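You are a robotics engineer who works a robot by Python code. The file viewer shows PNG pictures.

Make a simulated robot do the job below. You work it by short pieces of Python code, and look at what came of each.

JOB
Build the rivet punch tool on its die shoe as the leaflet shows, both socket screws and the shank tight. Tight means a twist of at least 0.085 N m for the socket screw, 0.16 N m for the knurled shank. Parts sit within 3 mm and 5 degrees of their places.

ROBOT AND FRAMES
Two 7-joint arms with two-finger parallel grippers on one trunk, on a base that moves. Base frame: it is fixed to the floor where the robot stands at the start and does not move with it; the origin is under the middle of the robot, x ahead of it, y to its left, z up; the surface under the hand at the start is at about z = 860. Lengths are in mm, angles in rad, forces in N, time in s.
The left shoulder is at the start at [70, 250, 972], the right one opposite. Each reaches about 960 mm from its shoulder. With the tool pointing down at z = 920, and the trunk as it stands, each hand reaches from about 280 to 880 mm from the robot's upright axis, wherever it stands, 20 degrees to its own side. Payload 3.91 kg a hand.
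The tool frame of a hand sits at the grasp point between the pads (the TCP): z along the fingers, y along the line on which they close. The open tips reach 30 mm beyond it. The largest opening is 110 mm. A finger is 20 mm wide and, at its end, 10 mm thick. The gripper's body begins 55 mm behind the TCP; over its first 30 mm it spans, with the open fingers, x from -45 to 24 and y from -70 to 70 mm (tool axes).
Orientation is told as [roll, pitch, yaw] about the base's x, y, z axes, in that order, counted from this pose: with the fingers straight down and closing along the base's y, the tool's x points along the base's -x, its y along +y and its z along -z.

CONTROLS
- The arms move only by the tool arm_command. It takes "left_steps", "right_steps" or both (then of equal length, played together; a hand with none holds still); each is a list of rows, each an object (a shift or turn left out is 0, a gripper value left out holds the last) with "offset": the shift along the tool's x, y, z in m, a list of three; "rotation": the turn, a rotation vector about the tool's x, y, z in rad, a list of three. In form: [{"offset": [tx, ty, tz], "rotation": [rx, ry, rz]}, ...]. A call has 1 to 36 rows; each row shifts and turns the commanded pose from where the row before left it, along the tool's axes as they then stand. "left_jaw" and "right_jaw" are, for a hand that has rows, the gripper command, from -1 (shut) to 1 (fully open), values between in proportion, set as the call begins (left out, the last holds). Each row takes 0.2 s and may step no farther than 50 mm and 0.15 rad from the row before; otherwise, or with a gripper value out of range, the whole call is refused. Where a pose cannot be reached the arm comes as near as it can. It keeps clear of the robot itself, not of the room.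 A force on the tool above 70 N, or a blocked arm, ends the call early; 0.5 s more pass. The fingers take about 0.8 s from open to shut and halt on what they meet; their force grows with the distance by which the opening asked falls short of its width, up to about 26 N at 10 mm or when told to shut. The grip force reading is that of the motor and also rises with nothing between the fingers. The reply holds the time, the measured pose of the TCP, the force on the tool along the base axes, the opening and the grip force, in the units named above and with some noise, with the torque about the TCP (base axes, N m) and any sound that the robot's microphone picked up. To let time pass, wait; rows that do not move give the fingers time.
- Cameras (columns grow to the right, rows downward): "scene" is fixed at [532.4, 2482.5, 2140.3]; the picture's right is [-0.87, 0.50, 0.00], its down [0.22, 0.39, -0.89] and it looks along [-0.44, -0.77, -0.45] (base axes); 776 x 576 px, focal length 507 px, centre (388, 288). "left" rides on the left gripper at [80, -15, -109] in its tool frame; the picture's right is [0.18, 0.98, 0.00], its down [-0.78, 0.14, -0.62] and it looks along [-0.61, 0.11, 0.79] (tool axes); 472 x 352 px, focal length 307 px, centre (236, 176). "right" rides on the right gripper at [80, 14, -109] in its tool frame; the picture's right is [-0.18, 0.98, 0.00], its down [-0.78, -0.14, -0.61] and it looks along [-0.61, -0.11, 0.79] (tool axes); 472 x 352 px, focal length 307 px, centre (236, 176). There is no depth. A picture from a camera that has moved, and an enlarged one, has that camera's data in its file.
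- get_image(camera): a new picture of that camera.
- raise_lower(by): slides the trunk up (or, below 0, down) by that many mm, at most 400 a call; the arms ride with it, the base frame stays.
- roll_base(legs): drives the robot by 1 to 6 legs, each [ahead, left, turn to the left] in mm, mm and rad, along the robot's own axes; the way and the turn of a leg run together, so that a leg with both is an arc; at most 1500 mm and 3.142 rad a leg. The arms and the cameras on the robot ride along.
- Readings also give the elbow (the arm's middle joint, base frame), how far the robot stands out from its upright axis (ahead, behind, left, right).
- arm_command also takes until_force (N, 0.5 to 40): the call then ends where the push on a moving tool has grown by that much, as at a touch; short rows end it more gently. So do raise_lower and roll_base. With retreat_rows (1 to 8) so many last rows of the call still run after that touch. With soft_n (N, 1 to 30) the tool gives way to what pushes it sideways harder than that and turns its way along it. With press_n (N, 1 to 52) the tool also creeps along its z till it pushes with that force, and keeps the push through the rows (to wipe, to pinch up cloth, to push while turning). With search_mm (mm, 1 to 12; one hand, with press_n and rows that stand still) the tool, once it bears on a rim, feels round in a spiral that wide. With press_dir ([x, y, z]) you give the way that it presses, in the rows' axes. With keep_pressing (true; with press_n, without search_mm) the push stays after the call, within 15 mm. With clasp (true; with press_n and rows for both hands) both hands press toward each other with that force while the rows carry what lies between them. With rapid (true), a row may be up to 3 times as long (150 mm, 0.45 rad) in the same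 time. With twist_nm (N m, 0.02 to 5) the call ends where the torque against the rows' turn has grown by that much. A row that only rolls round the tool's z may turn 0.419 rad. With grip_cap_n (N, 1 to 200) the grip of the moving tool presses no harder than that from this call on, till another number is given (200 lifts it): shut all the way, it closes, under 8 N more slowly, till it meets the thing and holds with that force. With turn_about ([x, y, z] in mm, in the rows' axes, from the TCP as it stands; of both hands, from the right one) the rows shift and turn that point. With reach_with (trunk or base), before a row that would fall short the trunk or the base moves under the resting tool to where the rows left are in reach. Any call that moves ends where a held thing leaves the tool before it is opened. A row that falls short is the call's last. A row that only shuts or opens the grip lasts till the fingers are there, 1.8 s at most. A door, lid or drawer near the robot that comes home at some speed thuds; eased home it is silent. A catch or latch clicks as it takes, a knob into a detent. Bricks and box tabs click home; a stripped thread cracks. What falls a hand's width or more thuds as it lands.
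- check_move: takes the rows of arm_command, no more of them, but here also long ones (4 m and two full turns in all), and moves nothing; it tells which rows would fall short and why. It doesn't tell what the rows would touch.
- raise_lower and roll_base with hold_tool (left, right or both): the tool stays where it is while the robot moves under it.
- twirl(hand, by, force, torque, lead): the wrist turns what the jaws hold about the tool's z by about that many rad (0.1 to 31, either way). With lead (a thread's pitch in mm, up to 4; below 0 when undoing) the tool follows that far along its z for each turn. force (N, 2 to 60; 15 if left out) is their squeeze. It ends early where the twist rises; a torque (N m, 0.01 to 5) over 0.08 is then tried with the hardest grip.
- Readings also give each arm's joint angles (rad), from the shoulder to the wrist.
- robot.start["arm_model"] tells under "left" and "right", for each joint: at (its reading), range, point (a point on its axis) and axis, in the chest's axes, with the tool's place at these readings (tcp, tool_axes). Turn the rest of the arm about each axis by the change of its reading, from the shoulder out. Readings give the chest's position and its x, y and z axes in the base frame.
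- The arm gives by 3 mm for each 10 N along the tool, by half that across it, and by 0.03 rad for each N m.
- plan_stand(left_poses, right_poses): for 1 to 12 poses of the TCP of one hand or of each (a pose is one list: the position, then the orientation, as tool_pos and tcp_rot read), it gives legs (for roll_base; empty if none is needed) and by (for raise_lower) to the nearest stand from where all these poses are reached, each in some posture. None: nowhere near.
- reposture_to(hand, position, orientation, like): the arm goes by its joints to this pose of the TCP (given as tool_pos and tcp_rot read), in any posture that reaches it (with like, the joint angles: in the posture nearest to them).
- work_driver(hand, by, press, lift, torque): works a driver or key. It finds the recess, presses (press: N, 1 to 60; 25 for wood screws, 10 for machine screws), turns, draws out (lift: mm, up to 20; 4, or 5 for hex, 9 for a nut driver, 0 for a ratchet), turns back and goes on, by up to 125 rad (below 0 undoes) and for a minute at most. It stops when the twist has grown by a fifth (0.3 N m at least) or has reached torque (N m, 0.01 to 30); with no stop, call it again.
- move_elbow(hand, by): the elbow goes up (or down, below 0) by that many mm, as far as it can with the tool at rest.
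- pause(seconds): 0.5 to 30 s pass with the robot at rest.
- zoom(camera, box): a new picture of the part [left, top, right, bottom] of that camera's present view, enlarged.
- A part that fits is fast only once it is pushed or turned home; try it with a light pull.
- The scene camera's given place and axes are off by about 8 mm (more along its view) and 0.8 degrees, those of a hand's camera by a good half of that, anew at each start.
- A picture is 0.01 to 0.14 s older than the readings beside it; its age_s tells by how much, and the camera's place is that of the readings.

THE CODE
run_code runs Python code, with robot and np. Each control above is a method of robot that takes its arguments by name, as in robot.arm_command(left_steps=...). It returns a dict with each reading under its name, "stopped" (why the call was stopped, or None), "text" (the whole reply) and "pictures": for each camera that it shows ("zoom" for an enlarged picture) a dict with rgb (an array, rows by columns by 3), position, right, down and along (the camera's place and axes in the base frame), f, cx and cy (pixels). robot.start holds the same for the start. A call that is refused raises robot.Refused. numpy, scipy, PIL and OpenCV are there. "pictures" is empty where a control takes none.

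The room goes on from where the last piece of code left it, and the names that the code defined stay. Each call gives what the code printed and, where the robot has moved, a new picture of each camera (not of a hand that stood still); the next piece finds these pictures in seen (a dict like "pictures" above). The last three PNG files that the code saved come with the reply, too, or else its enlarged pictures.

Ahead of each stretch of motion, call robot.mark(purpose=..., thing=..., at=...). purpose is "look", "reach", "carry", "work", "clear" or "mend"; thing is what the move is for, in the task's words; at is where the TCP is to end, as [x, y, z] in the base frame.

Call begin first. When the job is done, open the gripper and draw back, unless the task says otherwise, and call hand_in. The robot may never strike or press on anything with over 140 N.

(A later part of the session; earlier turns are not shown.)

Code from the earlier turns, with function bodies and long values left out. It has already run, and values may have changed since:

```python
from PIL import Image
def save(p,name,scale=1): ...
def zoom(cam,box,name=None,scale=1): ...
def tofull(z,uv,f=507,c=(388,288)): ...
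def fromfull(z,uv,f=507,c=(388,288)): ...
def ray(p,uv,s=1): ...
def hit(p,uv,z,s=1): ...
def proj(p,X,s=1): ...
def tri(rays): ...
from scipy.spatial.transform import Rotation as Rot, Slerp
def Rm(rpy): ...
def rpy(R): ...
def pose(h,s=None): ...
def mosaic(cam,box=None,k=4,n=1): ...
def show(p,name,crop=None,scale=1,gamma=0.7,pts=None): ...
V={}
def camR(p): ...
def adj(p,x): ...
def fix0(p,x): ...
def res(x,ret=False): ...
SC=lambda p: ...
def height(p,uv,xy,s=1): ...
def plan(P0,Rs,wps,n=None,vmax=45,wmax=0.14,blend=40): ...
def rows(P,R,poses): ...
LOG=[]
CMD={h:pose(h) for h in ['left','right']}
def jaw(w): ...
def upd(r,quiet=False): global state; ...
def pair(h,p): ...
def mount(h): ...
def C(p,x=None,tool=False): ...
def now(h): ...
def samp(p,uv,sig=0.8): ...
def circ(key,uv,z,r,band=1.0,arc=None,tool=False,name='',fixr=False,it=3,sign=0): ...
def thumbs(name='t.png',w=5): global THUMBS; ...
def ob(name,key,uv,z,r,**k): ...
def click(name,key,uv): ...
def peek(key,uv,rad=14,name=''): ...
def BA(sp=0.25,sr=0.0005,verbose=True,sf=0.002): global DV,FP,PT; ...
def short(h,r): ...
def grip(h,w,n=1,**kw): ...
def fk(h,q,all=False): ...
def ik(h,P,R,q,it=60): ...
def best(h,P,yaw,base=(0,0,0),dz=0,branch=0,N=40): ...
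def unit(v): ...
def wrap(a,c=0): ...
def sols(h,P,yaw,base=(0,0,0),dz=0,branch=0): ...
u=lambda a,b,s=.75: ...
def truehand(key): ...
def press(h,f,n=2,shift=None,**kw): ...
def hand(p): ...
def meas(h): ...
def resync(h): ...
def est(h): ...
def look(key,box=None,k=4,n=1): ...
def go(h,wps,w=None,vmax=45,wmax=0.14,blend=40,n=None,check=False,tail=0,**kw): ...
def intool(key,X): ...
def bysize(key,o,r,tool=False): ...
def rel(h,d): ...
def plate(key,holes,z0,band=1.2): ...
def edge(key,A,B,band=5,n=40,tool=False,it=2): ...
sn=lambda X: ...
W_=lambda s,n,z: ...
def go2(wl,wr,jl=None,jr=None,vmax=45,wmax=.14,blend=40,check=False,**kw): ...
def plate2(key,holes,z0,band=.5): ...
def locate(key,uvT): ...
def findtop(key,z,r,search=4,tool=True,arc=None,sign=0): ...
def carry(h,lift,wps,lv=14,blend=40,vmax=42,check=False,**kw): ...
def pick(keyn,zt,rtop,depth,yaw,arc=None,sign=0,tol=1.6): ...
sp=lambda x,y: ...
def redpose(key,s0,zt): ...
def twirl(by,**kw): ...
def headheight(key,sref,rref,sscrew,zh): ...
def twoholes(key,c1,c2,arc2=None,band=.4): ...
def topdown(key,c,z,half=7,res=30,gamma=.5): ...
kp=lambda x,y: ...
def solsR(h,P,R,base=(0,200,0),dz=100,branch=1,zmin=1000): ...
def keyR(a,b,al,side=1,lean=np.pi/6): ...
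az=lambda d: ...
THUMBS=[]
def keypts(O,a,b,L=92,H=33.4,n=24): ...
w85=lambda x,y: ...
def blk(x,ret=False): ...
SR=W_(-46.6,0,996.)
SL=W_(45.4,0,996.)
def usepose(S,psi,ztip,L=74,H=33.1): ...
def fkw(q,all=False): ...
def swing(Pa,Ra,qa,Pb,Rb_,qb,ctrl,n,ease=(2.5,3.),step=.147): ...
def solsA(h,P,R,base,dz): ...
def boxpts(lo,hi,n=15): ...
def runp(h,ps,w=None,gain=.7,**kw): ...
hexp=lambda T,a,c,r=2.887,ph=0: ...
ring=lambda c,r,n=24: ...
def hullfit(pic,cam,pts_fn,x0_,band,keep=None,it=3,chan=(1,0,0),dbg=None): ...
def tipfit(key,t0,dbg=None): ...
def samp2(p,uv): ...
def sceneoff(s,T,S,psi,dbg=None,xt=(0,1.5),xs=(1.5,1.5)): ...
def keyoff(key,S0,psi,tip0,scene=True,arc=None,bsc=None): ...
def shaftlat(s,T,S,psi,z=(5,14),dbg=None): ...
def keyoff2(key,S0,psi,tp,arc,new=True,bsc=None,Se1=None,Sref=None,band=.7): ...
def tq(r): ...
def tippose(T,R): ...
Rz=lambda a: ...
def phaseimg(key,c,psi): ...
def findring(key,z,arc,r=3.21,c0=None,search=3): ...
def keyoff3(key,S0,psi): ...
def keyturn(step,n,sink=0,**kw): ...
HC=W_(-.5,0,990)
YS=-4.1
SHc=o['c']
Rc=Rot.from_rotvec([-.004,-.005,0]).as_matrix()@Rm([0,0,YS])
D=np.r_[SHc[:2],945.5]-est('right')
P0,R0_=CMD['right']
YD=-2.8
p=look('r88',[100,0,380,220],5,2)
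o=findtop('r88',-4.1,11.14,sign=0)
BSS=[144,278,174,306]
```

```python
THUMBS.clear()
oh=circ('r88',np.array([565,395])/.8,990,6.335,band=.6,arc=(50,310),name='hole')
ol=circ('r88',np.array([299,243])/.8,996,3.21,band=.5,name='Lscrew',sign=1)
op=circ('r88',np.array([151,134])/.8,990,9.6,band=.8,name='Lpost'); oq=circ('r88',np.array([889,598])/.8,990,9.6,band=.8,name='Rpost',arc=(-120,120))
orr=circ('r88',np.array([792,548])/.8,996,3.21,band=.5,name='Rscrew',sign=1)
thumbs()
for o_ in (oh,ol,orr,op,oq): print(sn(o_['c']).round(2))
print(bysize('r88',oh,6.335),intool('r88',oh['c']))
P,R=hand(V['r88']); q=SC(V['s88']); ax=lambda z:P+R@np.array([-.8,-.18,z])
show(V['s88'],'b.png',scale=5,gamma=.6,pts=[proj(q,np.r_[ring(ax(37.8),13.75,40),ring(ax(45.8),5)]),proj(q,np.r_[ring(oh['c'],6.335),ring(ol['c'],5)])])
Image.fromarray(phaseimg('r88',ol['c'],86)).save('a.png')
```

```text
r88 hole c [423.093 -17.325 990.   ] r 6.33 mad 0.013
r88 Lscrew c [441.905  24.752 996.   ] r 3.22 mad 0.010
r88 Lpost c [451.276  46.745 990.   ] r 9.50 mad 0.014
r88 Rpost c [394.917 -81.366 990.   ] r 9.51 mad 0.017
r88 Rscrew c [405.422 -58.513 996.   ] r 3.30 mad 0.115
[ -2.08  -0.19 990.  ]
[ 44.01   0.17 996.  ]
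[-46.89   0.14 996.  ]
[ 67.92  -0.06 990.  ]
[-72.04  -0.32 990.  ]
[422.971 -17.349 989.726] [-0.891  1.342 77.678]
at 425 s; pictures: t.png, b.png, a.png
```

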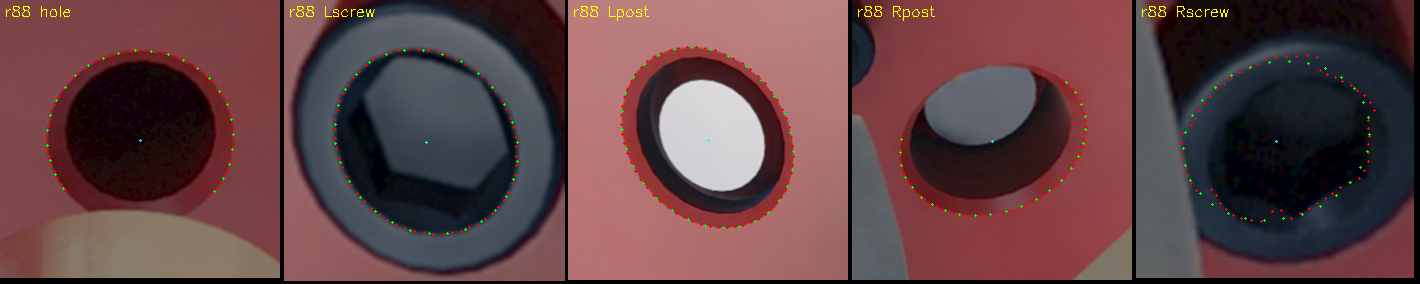

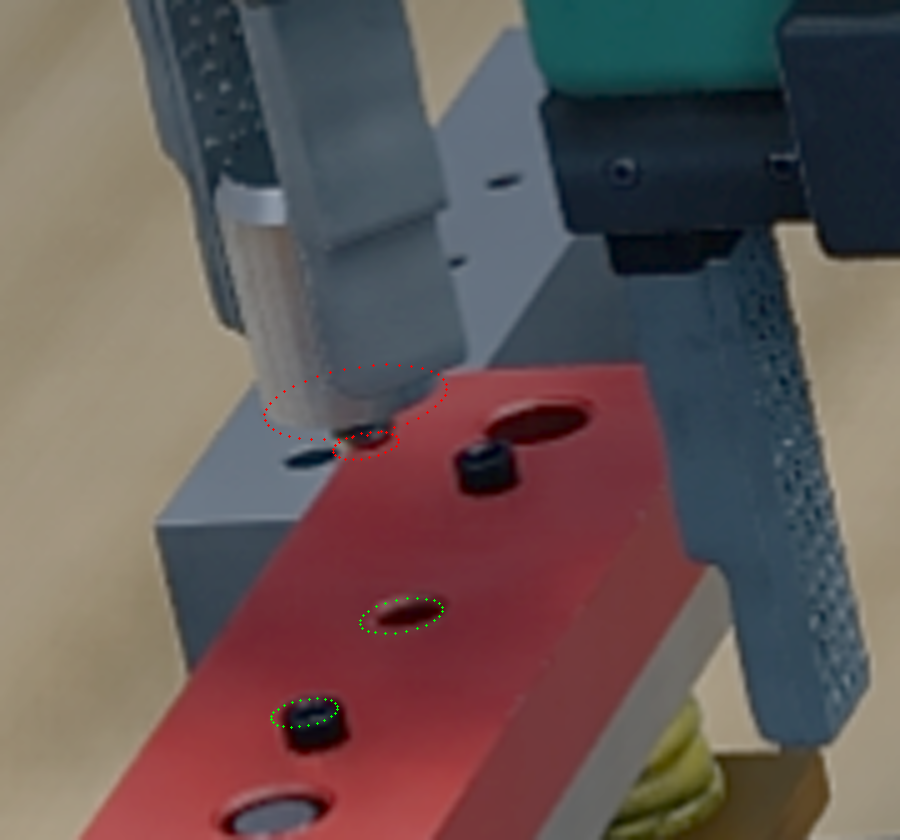

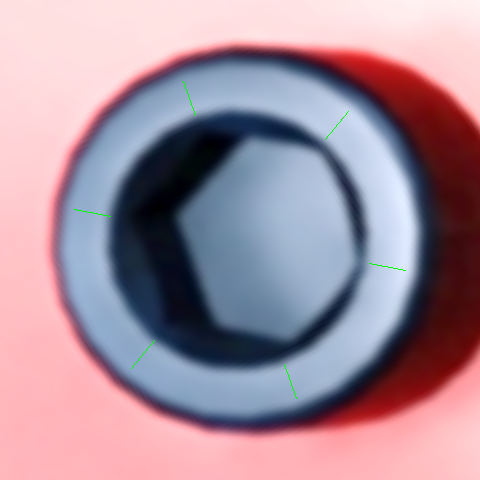

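```python
P,R=hand(V['r88']); P0,R0_=CMD['right']
tilt=Rot.from_matrix(Rm([0,0,rpy(R)[2]])@R.T).as_rotvec(); print(tilt)
Rc=Rot.from_rotvec(tilt*.8).as_matrix()@R0_
tgt=oh['c']+[0,0,2.5]-Rm([0,0,YD])@[-.3,-.18,46]; D=tgt-est('right'); print(tgt,D)
r=runp('right',[(P0+D*[g,g,f],Rc) for f,g in ((.2,.6),(.55,1),(.83,1),(.96,1),(1,1))],gain=.25)
def holeoff(key):
    look(key,[60,0,400,220],5,1); 
    c=findring(key,996,(0,360),c0=ol['c']); a=circ(key,c,996,3.21,band=.4,name='Lscrew',sign=1)
    b=circ(key,oq['c']+a['c']-ol['c'],990,9.5,band=.8,name='Rpost',arc=(-120,100))
    h=oh['c']+.6*(a['c']-ol['c'])+.4*(b['c']-oq['c']); print('shifts',(a['c']-ol['c']).round(2),(b['c']-oq['c']).round(2),'hole in tool',intool(key,h).round(2)); thumbs()
    show(V[key],'a.png',gamma=.6,scale=.65); return h
h=holeoff('r89')
V['s89']=mosaic('scene',BSS,6,5); P,R=hand(V['r89']); ax=lambda z:P+R@np.array([-.8,-.18,z])
show(V['s89'],'b.png',scale=5,gamma=.6,pts=[proj(q,np.r_[ring(ax(37.8),13.75,40),ring(ax(45.8),5)]),proj(q,np.r_[ring(h,6.335)])])
```

```text
[-0.004 -0.007  0.   ]
[ 423.436  -17.394 1038.5  ] [ -0.552  -1.34  -29.179]
t 425.9 right pos [424.1, -17.1, 1037.1] F [-0.1, 1.0, -1.6] M [0.01, -0.01, -0.01] w 26.5 g 26.0 stopped: None
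    meas [ 423.78  -17.2  1036.75] est [ 423.52  -17.34 1038.06] rot err [0.002 0.007 0.005] q [-0.906, 2.32, 1.009, 1.613, -1.14, 1.517, 0.304]
r89 Lscrew c [441.662  25.825 996.   ] r 3.26 mad 0.007
r89 Rpost c [395.29  -79.535 990.   ] r 9.64 mad 0.179
shifts [-0.24  1.07  0.  ] [0.37 1.83 0.  ] hole in tool [ 0.16 -1.46 48.06]
at 426 s; pictures: scene, right, t.png, a.png, b.png
```

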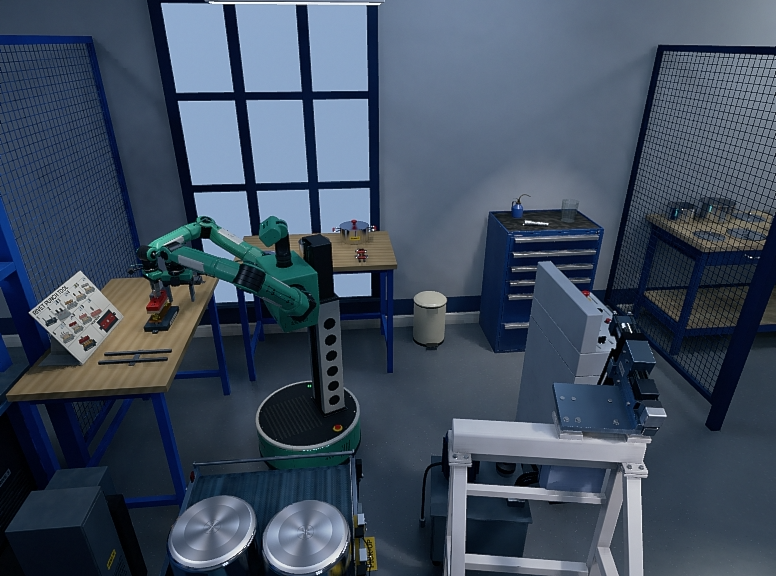

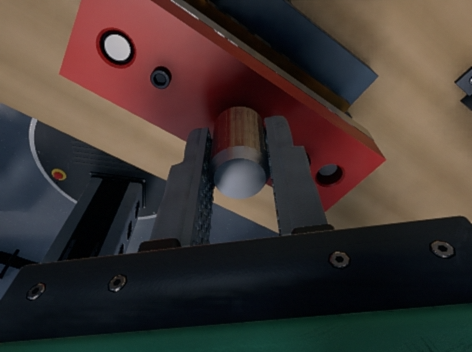

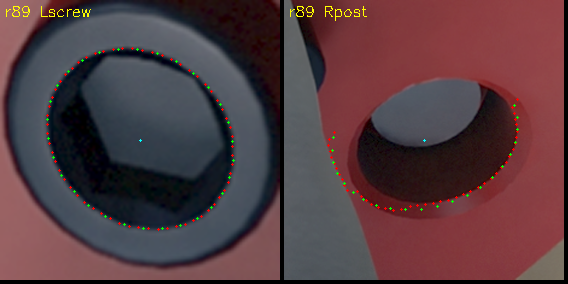

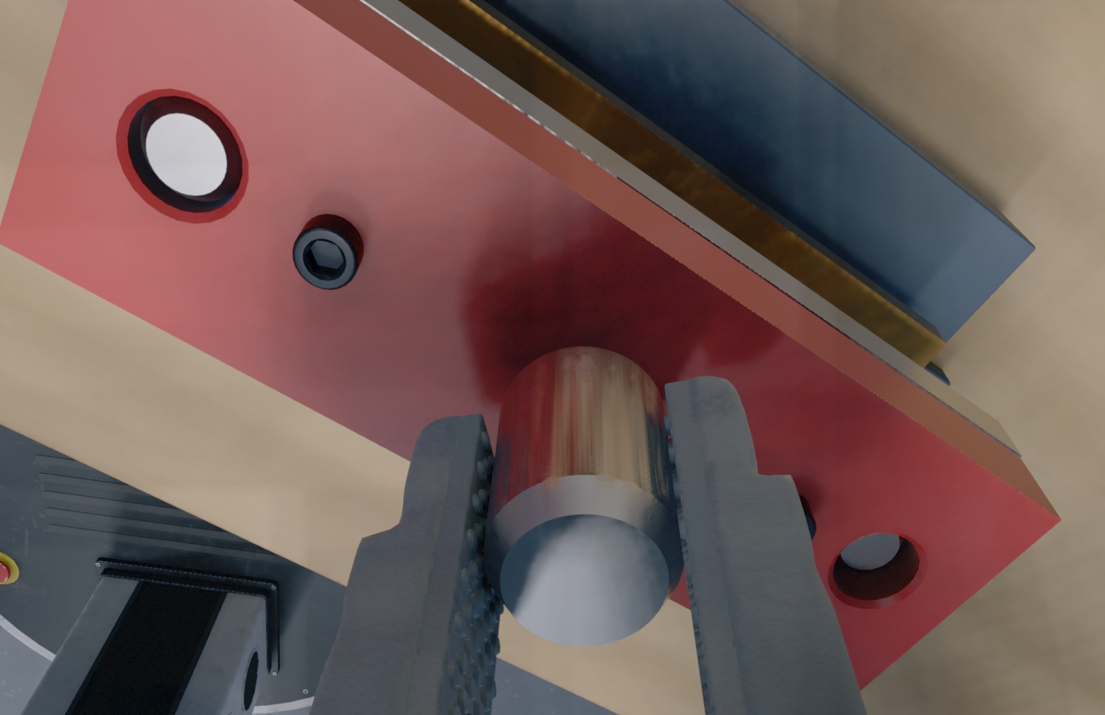

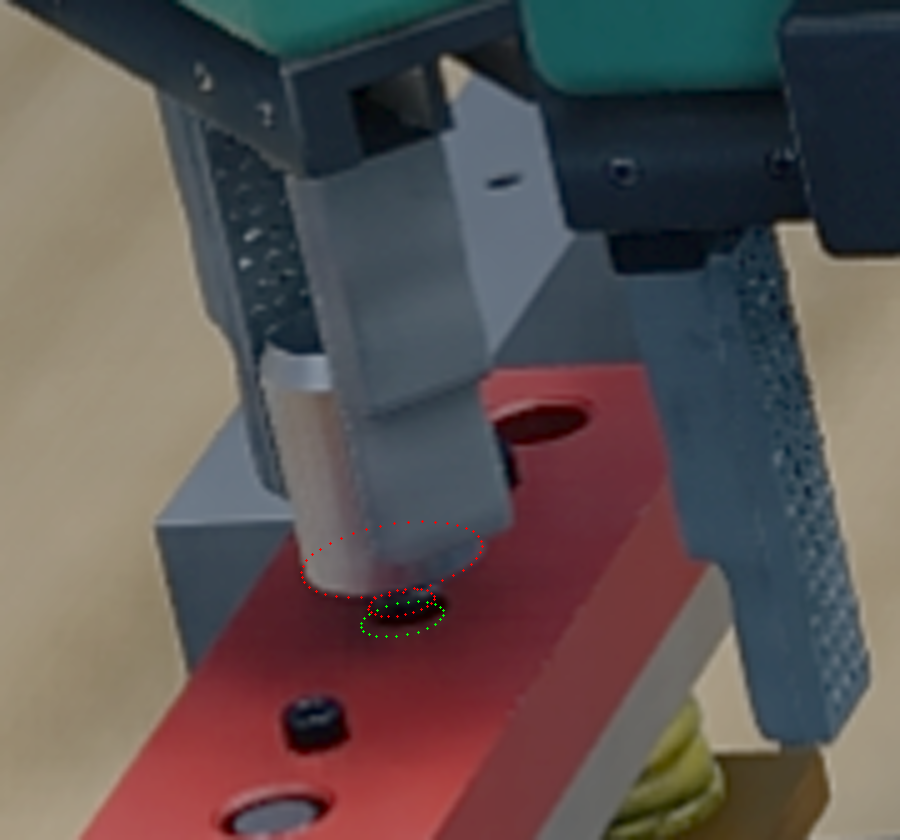

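```python
def midhole(key,ua,ub,arcb=(-130,80)):
    a=circ(key,ua,990,9.55,band=.6,name='Lpost'); b=circ(key,ub,990,9.55,band=.6,name='Rpost',arc=arcb); thumbs()
    c=C(key)['position']; k=139.96/np.linalg.norm(a['c']-b['c']); m=c+k*((a['c']+b['c'])/2-c); print('k',k,'hole',m.round(2),'in tool',intool(key,m).round(2)); return m
h=midhole('r89',np.array([183,156])/.65,np.array([876,570])/.65)
s=mosaic('scene',[150,292,166,304],6,10); show(s,'b.png',scale=9,gamma=.5)
```

```text
r89 Lpost c [451.122  48.023 990.   ] r 9.60 mad 0.013
r89 Rpost c [394.255 -81.575 990.   ] r 9.63 mad 0.015
k 0.9889399162530189 hole [423.59 -16.61 991.71] in tool [ 0.39 -0.67 46.35]
at 426 s; pictures: t.png, b.png
```

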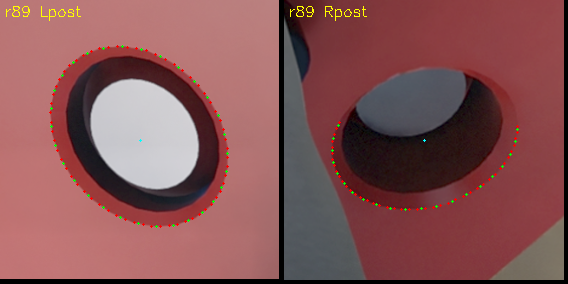

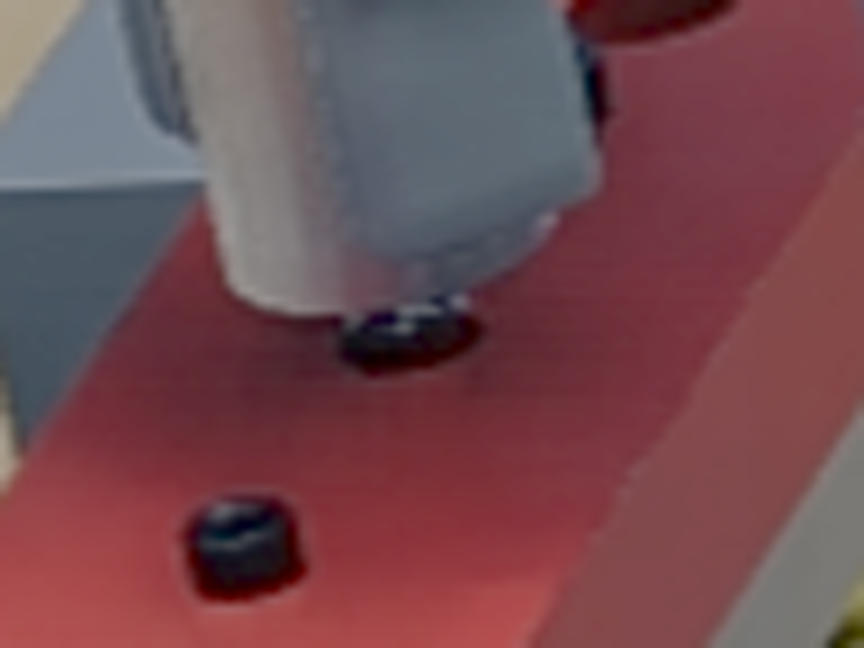

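```python
for L in LOG[66:80]: print(L['clock'],L.get('right_tool_pos'),L.get('right_force'),L.get('right_width'),L['stopped'] and L['stopped'][:60])
robot.mark(purpose='work',thing='knurled shank',at=[423.7,-16.8,1034])
r=press('right',6)
look('r90',[60,0,400,220],5,1); show(V['r90'],'a.png',gamma=.6,scale=.65)
s=mosaic('scene',[150,292,166,304],6,6); show(s,'b.png',scale=9,gamma=.5)
```

```text
155.7 [442.8, 28.0, 1065.7] [0.0, 0.1, 0.3] 8.9 None
156.7 [442.5, 27.4, 1049.0] [-0.2, 0.0, -0.4] 8.9 None
159.4 [443.4, 26.3, 1022.1] [-1.3, -0.4, -1.2] 8.8 stopped in row 10 (right hand): the force on the tool change
174.9 [442.4, 25.0, 1023.1] [-0.9, 0.3, -0.7] 16.9 None
216.5 [442.2, 24.7, 1022.7] [-1.2, -0.1, 0.1] 16.2 None
217.3 [441.3, 25.1, 1018.2] [-0.1, -1.1, 0.0] 16.2 None
233.3 [443.1, 26.4, 1019.1] [-0.9, 0.6, -0.1] 15.9 it turns too hard, or the strokes slip, at about 0.12 N m
237.2 [376.6, -371.9, 957.2] [0.6, 0.0, -0.5] 27.9 None
238.3 [378.1, -374.8, 939.7] [0.7, -0.1, -0.4] 27.9 None
239.5 [377.9, -373.1, 941.3] [0.3, -0.6, 0.3] 8.8 None
243.3 [406.3, -54.8, 1061.0] [-0.2, -0.2, 0.2] 8.8 None
244.4 [406.0, -57.7, 1048.3] [0.1, -0.3, -0.1] 8.8 None
246.8 [405.1, -59.2, 1019.5] [-0.8, 0.4, -0.5] 8.8 stopped in row 10 (right hand): the force on the tool change
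269.4 [406.5, -57.4, 1018.8] [0.0, 0.2, -0.6] 16.7 None
t 426.7 right pos [423.4, -15.9, 1032.0] F [-1.1, 0.8, -1.9] M [-0.02, -0.08, -0.02] w 26.5 g 26.0 stopped: None
    actual [ 423.58  -16.15 1031.75] [-0.001  0.    -2.795]
at 427 s; pictures: scene, right, a.png, b.png
```

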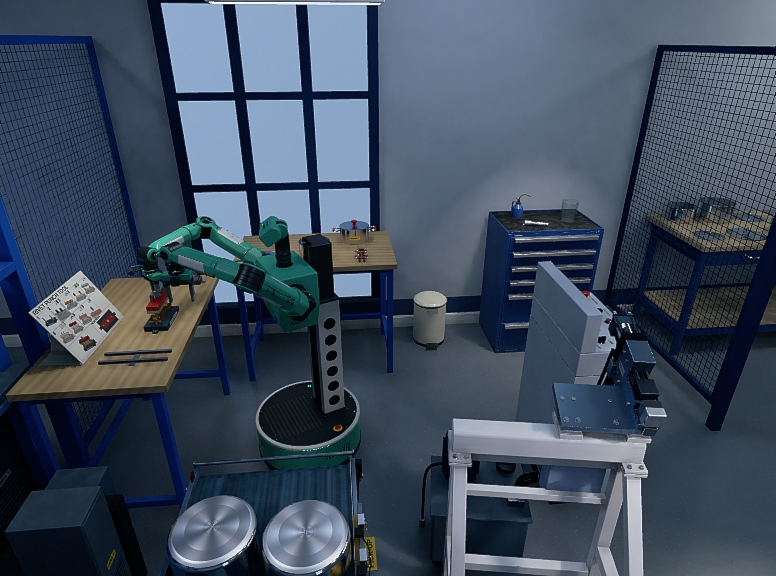

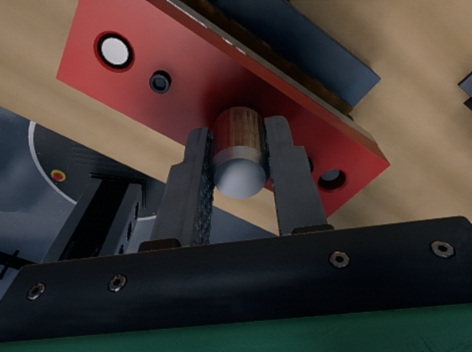

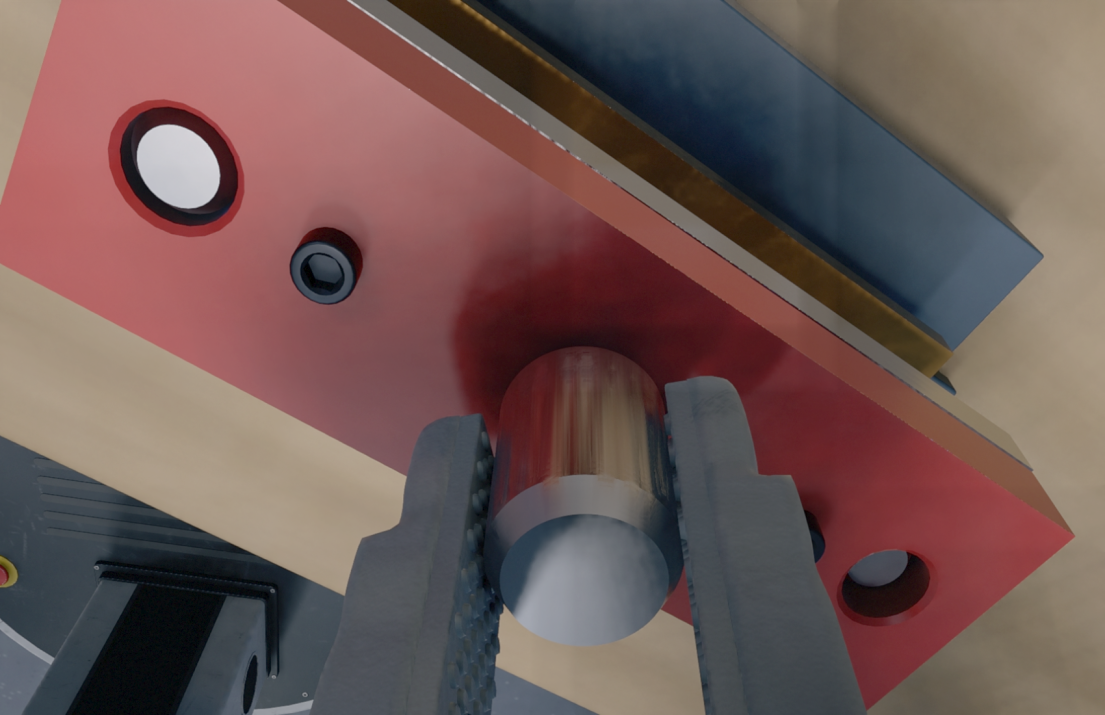

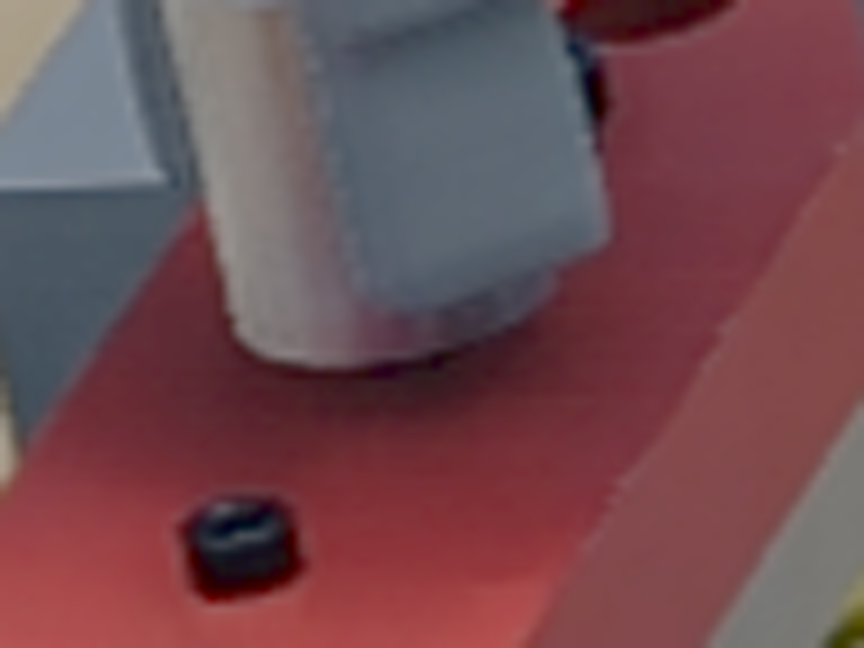

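```python
h0=midhole('r90',np.array([176,168])/.65,np.array([886,588])/.65)
o=findtop('r90',-4.1,11.14)
r=upd(robot.arm_command(right_steps=[{'rotation':[0,0,a]} for a in (.15,.3,.38,.38,.38,.38,.3,.15)],press_n=5,twist_nm=.2),True); short('right',r); resync('right'); print(CMD['right'][0],rpy(CMD['right'][1]),r['right_joint angles'])
look('r91',[40,0,440,240],4,1); show(V['r91'],'a.png',gamma=.6,scale=.7)
s=mosaic('scene',[150,292,166,304],6,6); show(s,'b.png',scale=9,gamma=.5)
```

```text
r90 Lpost c [451.476  48.237 990.   ] r 9.54 mad 0.013
r90 Rpost c [395.244 -80.331 990.   ] r 9.54 mad 0.016
k 0.9973818537532944 hole [423.57 -16.01 990.39] in tool [ 0.03 -0.1  41.37]
r90  c [-0.776 -0.194 -4.1  ] r 11.14 mad 0.018
   by size [-0.759 -0.191 -4.122]
t 428.8 right pos [423.2, -16.9, 1030.8] F [1.1, 2.1, 2.5] M [0.18, -0.1, 0.02] w 26.5 g 25.6 stopped: None
[ 423.416  -17.202 1030.267] [0.003 0.002 1.065] [-0.654, 2.522, 0.541, 1.614, -0.843, 1.253, 2.559]
at 429 s; pictures: scene, right, t.png, a.png, b.png
```

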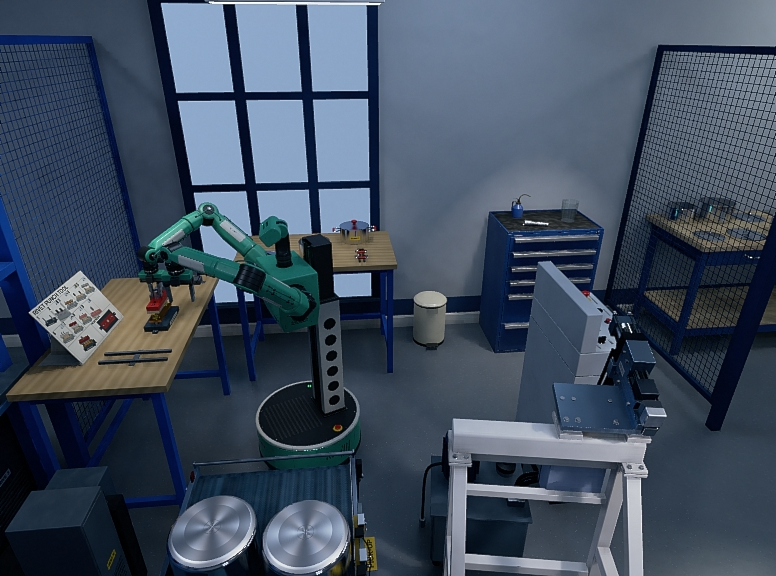

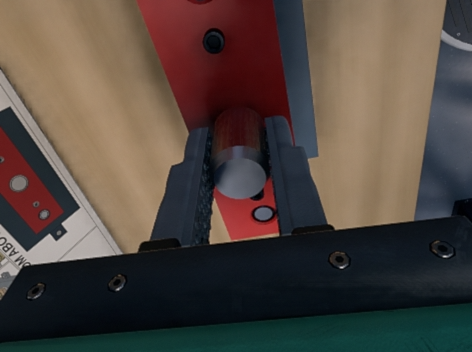

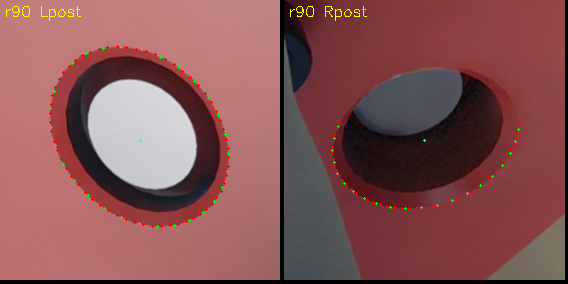

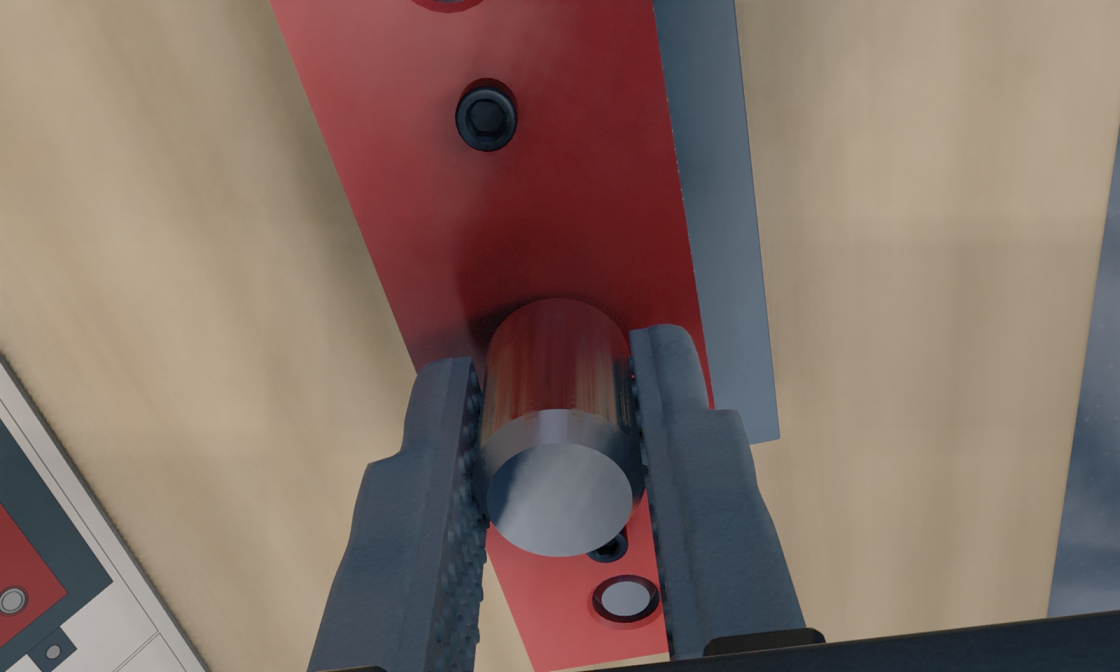

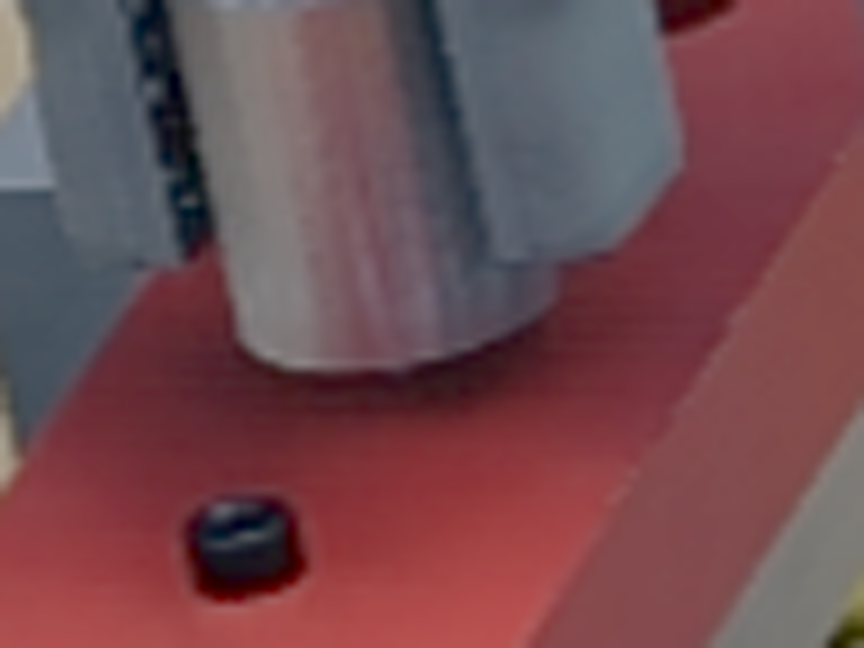

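```python
r=twirl(22,lead=1.5,torque=.24)
look('r92',[40,0,440,240],4,1); show(V['r92'],'a.png',gamma=.6,scale=.7)
s=mosaic('scene',[150,292,166,304],6,6); show(s,'b.png',scale=9,gamma=.5)
```

```text
t 474.3 right pos [424.8, -16.0, 1025.3] F [0.3, -0.7, -0.9] M [-0.01, 0.03, -0.04] w 41.6 g 0.0 stopped: the twist at the wrist rose to the torque asked for
    ['fingers rolled: 16.319', 'strokes: 8', 'stopped: the twist at the wrist rose to the torque asked for']
    meas [  -0.7     0.93 1026.21] [-0.001 -0.022 -1.647] q [-0.82, 2.379, 0.843, 1.62, -1.073, 1.422, -0.876]
at 474 s; pictures: scene, right, a.png, b.png
```

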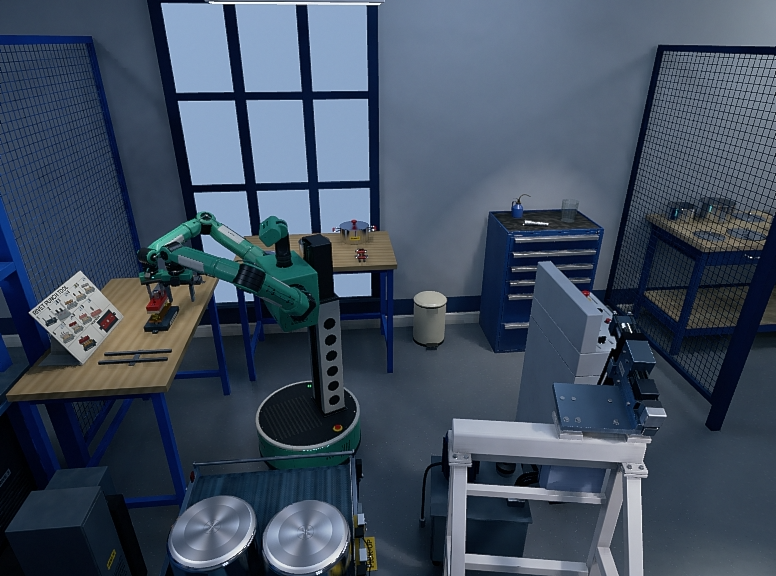

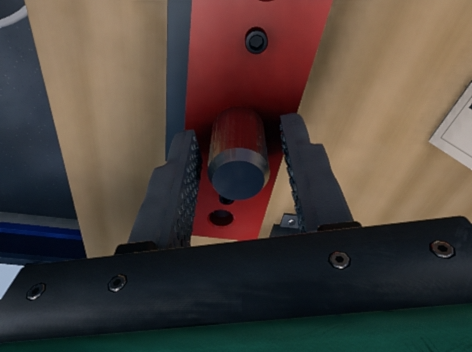

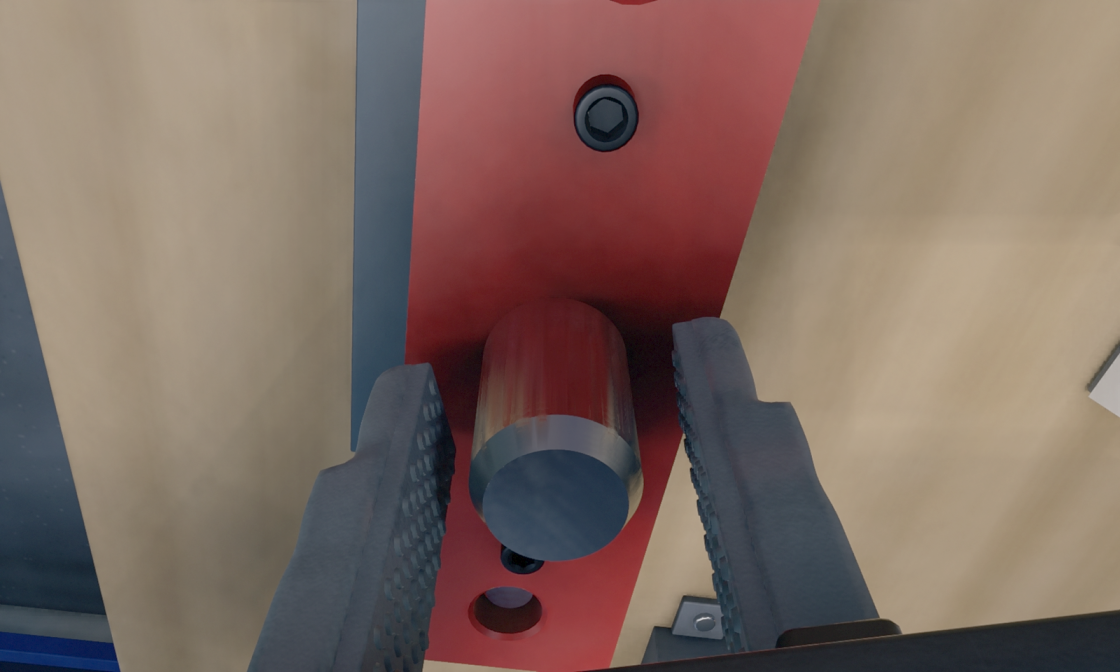

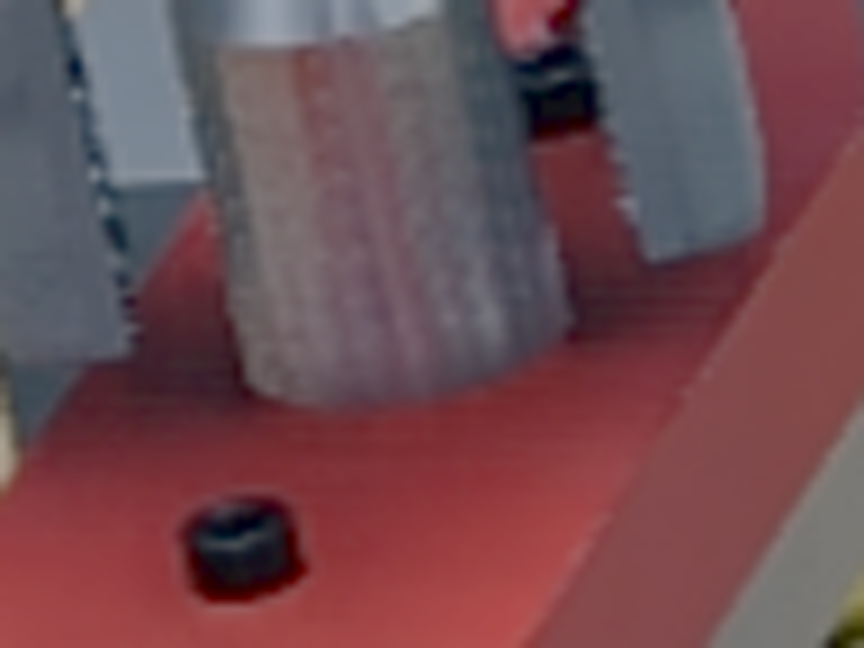

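```python
o=findtop('r92',-5,11.14,search=5); P,R=hand(V['r92']); top=P+R@o['size']
a=circ('r92',np.array([606,118])/.7,996,3.21,band=.5,sign=1,name='Lscrew'); b=circ('r92',np.array([506,613])/.7,990,9.5,band=.7,name='Rpost'); thumbs()
c=C('r92')['position']; k=116/np.linalg.norm((a['c']-b['c'])[:2]); A_=c+k*(a['c']-c); B_=c+k*(b['c']-c)
print('shank top',sn(top).round(1),'Lscrew',sn(A_).round(1),'Rpost',sn(B_).round(1),'top above plate',(top[2]-B_[2]).round(1))
y0=rpy(CMD['right'][1])[2]; P0=est('right'); END=W_(-120,-110,1170)
robot.mark(purpose='clear',thing='knurled shank',at=END.round(1).tolist())
r=carry('right',50,[(P0+[0,0,100],y0),(END,y0)],lv=20,blend=50,vmax=40)
look('r93',[0,0,472,260],3,1); show(V['r93'],'a.png',gamma=.6,scale=.8)
s=mosaic('scene',[130,268,200,340],6,4); show(s,'b.png',scale=2.5,gamma=.6)
```

```text
r92  c [-1.021 -0.84  -5.   ] r 11.06 mad 0.068
   by size [-1.623 -0.942 -4.249]
r92 Lscrew c [442.76   25.741 996.   ] r 3.25 mad 0.011
r92 Rpost c [396.066 -81.045 990.   ] r 9.51 mad 0.048
shank top [  -2.5    0.6 1030.5] Lscrew [ 45.4   0.5 996.6] Rpost [-70.6   0.5 990.7] top above plate 39.8
t 477.2 right pos [275.3, -80.3, 1166.9] F [0.1, -0.6, -1.0] M [0.01, 0.03, 0.01] w 41.6 g 0.1 stopped: None
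    meas [ 275.56  -80.21 1167.38] est [ 275.45  -80.54 1168.17] [-0.    -0.001 -1.646] q [-0.389, 2.096, 0.86, 1.833, -0.986, 1.798, -0.846]
at 477 s; pictures: scene, right, t.png, a.png, b.png
```

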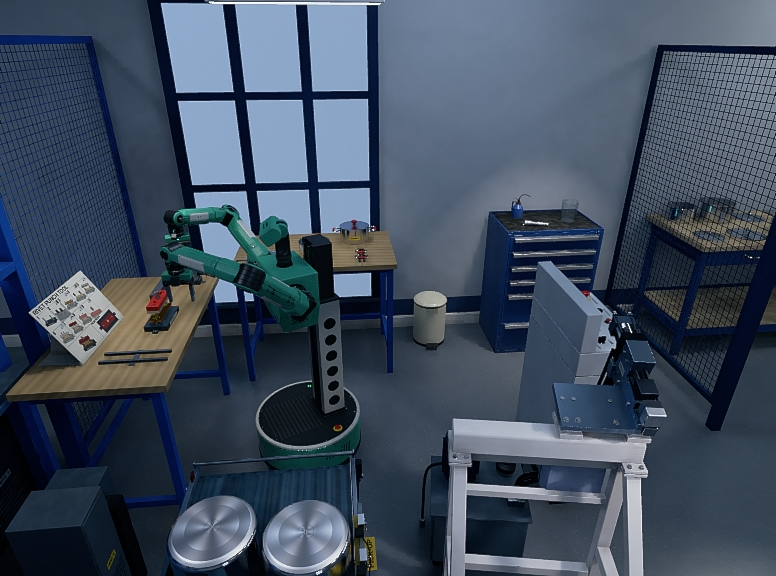

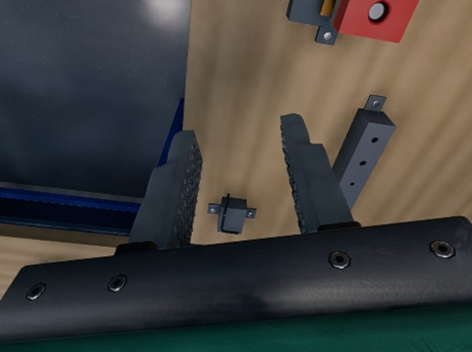

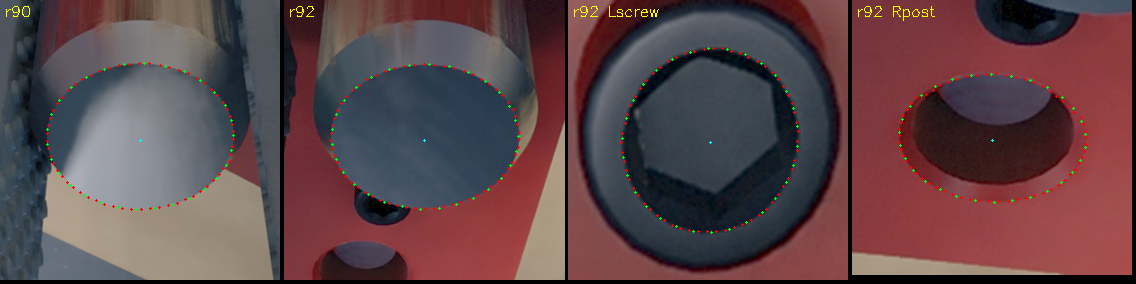

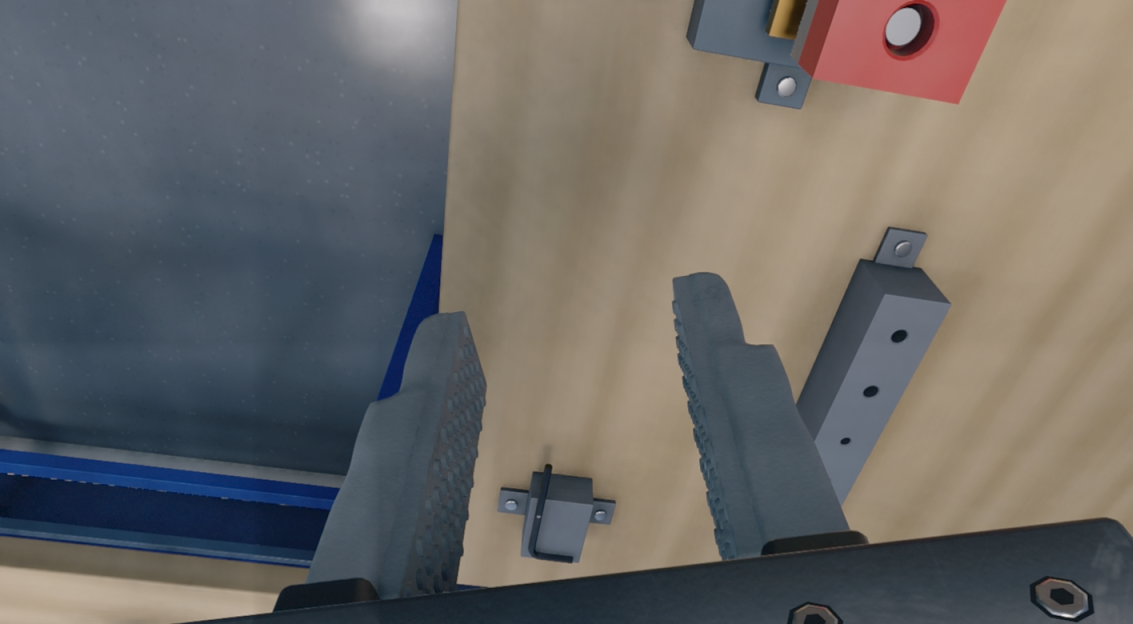

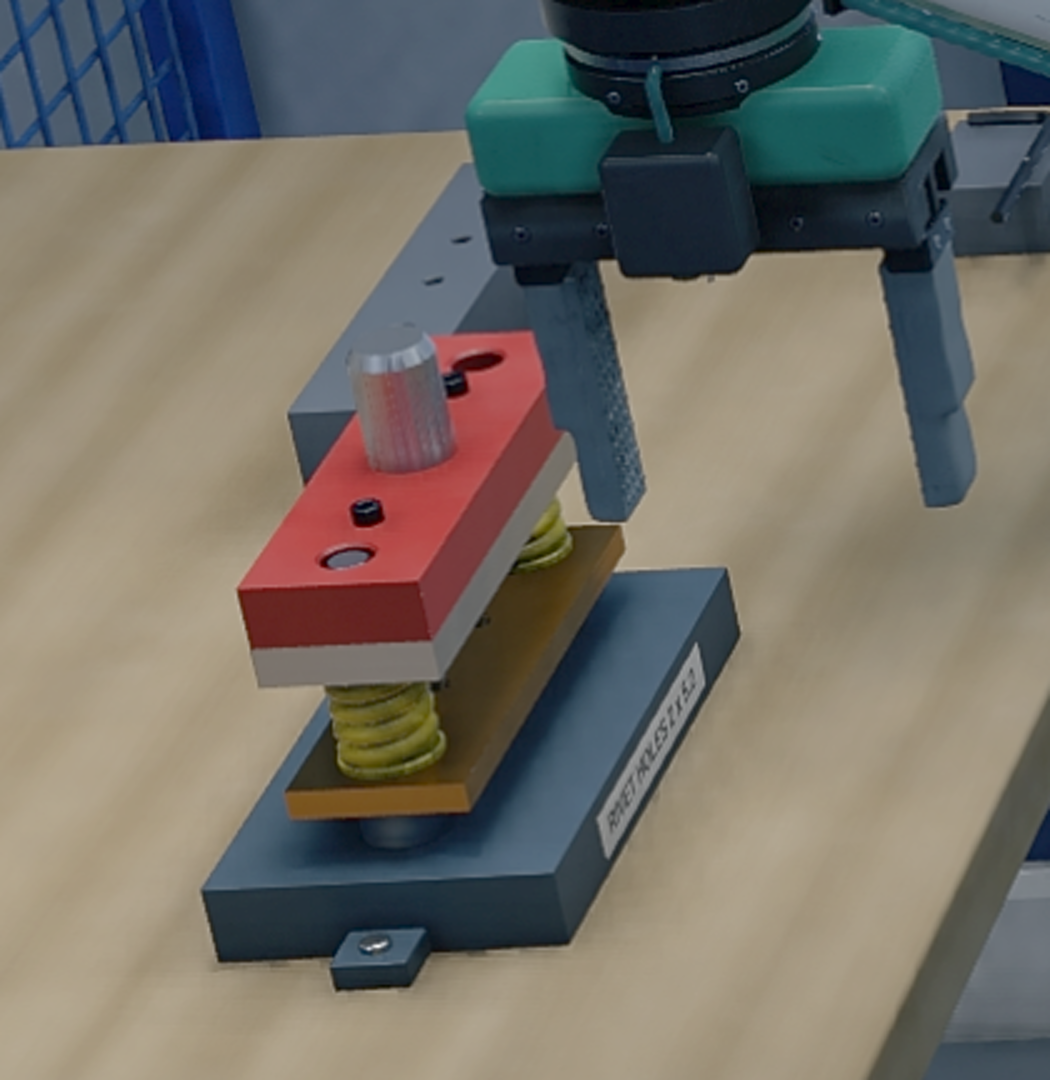

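```python
o=circ('r92',top,1032,11.1,band=.7,name='top',it=4); thumbs()
axis=B_+(A_-B_)*70/116; c=C('r92')['position']; d=o['c']-c; t=((axis-c)[:2]@d[:2])/(d[:2]@d[:2]); X=c+t*d
print('top above plate (on the axis)',(X[2]-B_[2]).round(1),'by size',(bysize('r92',o,11.14)[2]-B_[2]).round(1),'off axis',np.linalg.norm((X-axis)[:2]).round(2))
s=mosaic('scene',[0,250,240,410],4,1); show(s,'b.png',scale=1.1,gamma=.7)
```

```text
r92 top c [ 423.945  -16.749 1032.   ] r 11.07 mad 0.028
top above plate (on the axis) 42.0 by size 40.7 off axis 0.25
at 477 s; pictures: t.png, b.png
```

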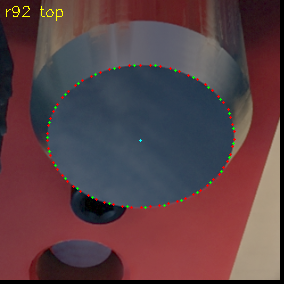

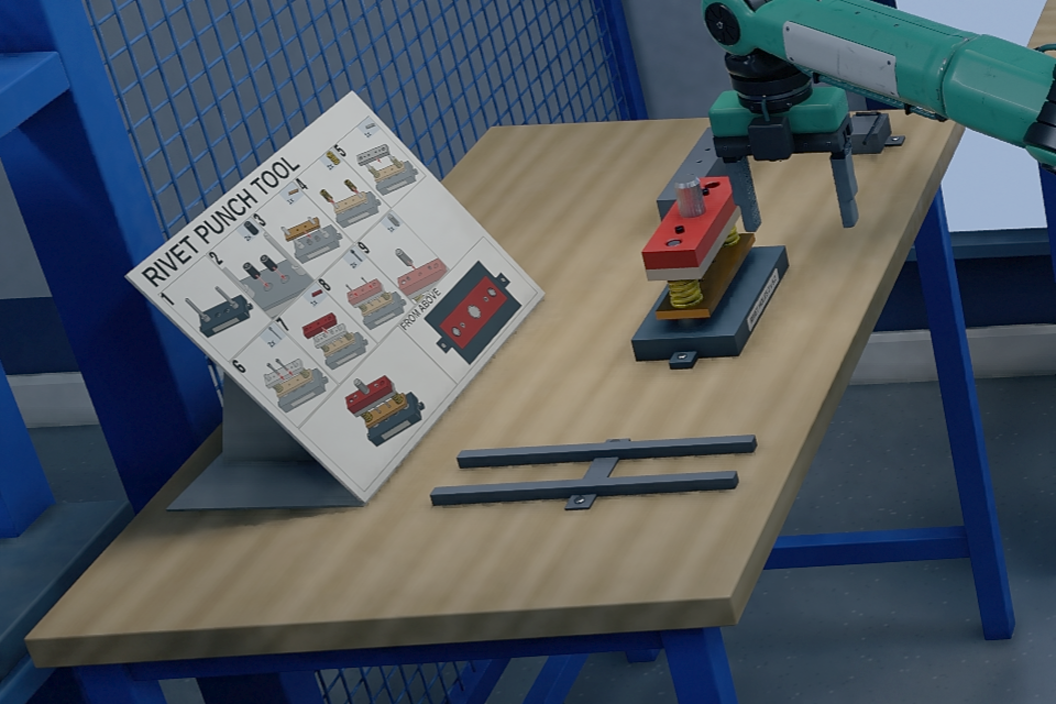

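Request:
hand_in()

```text
Handed in.
```

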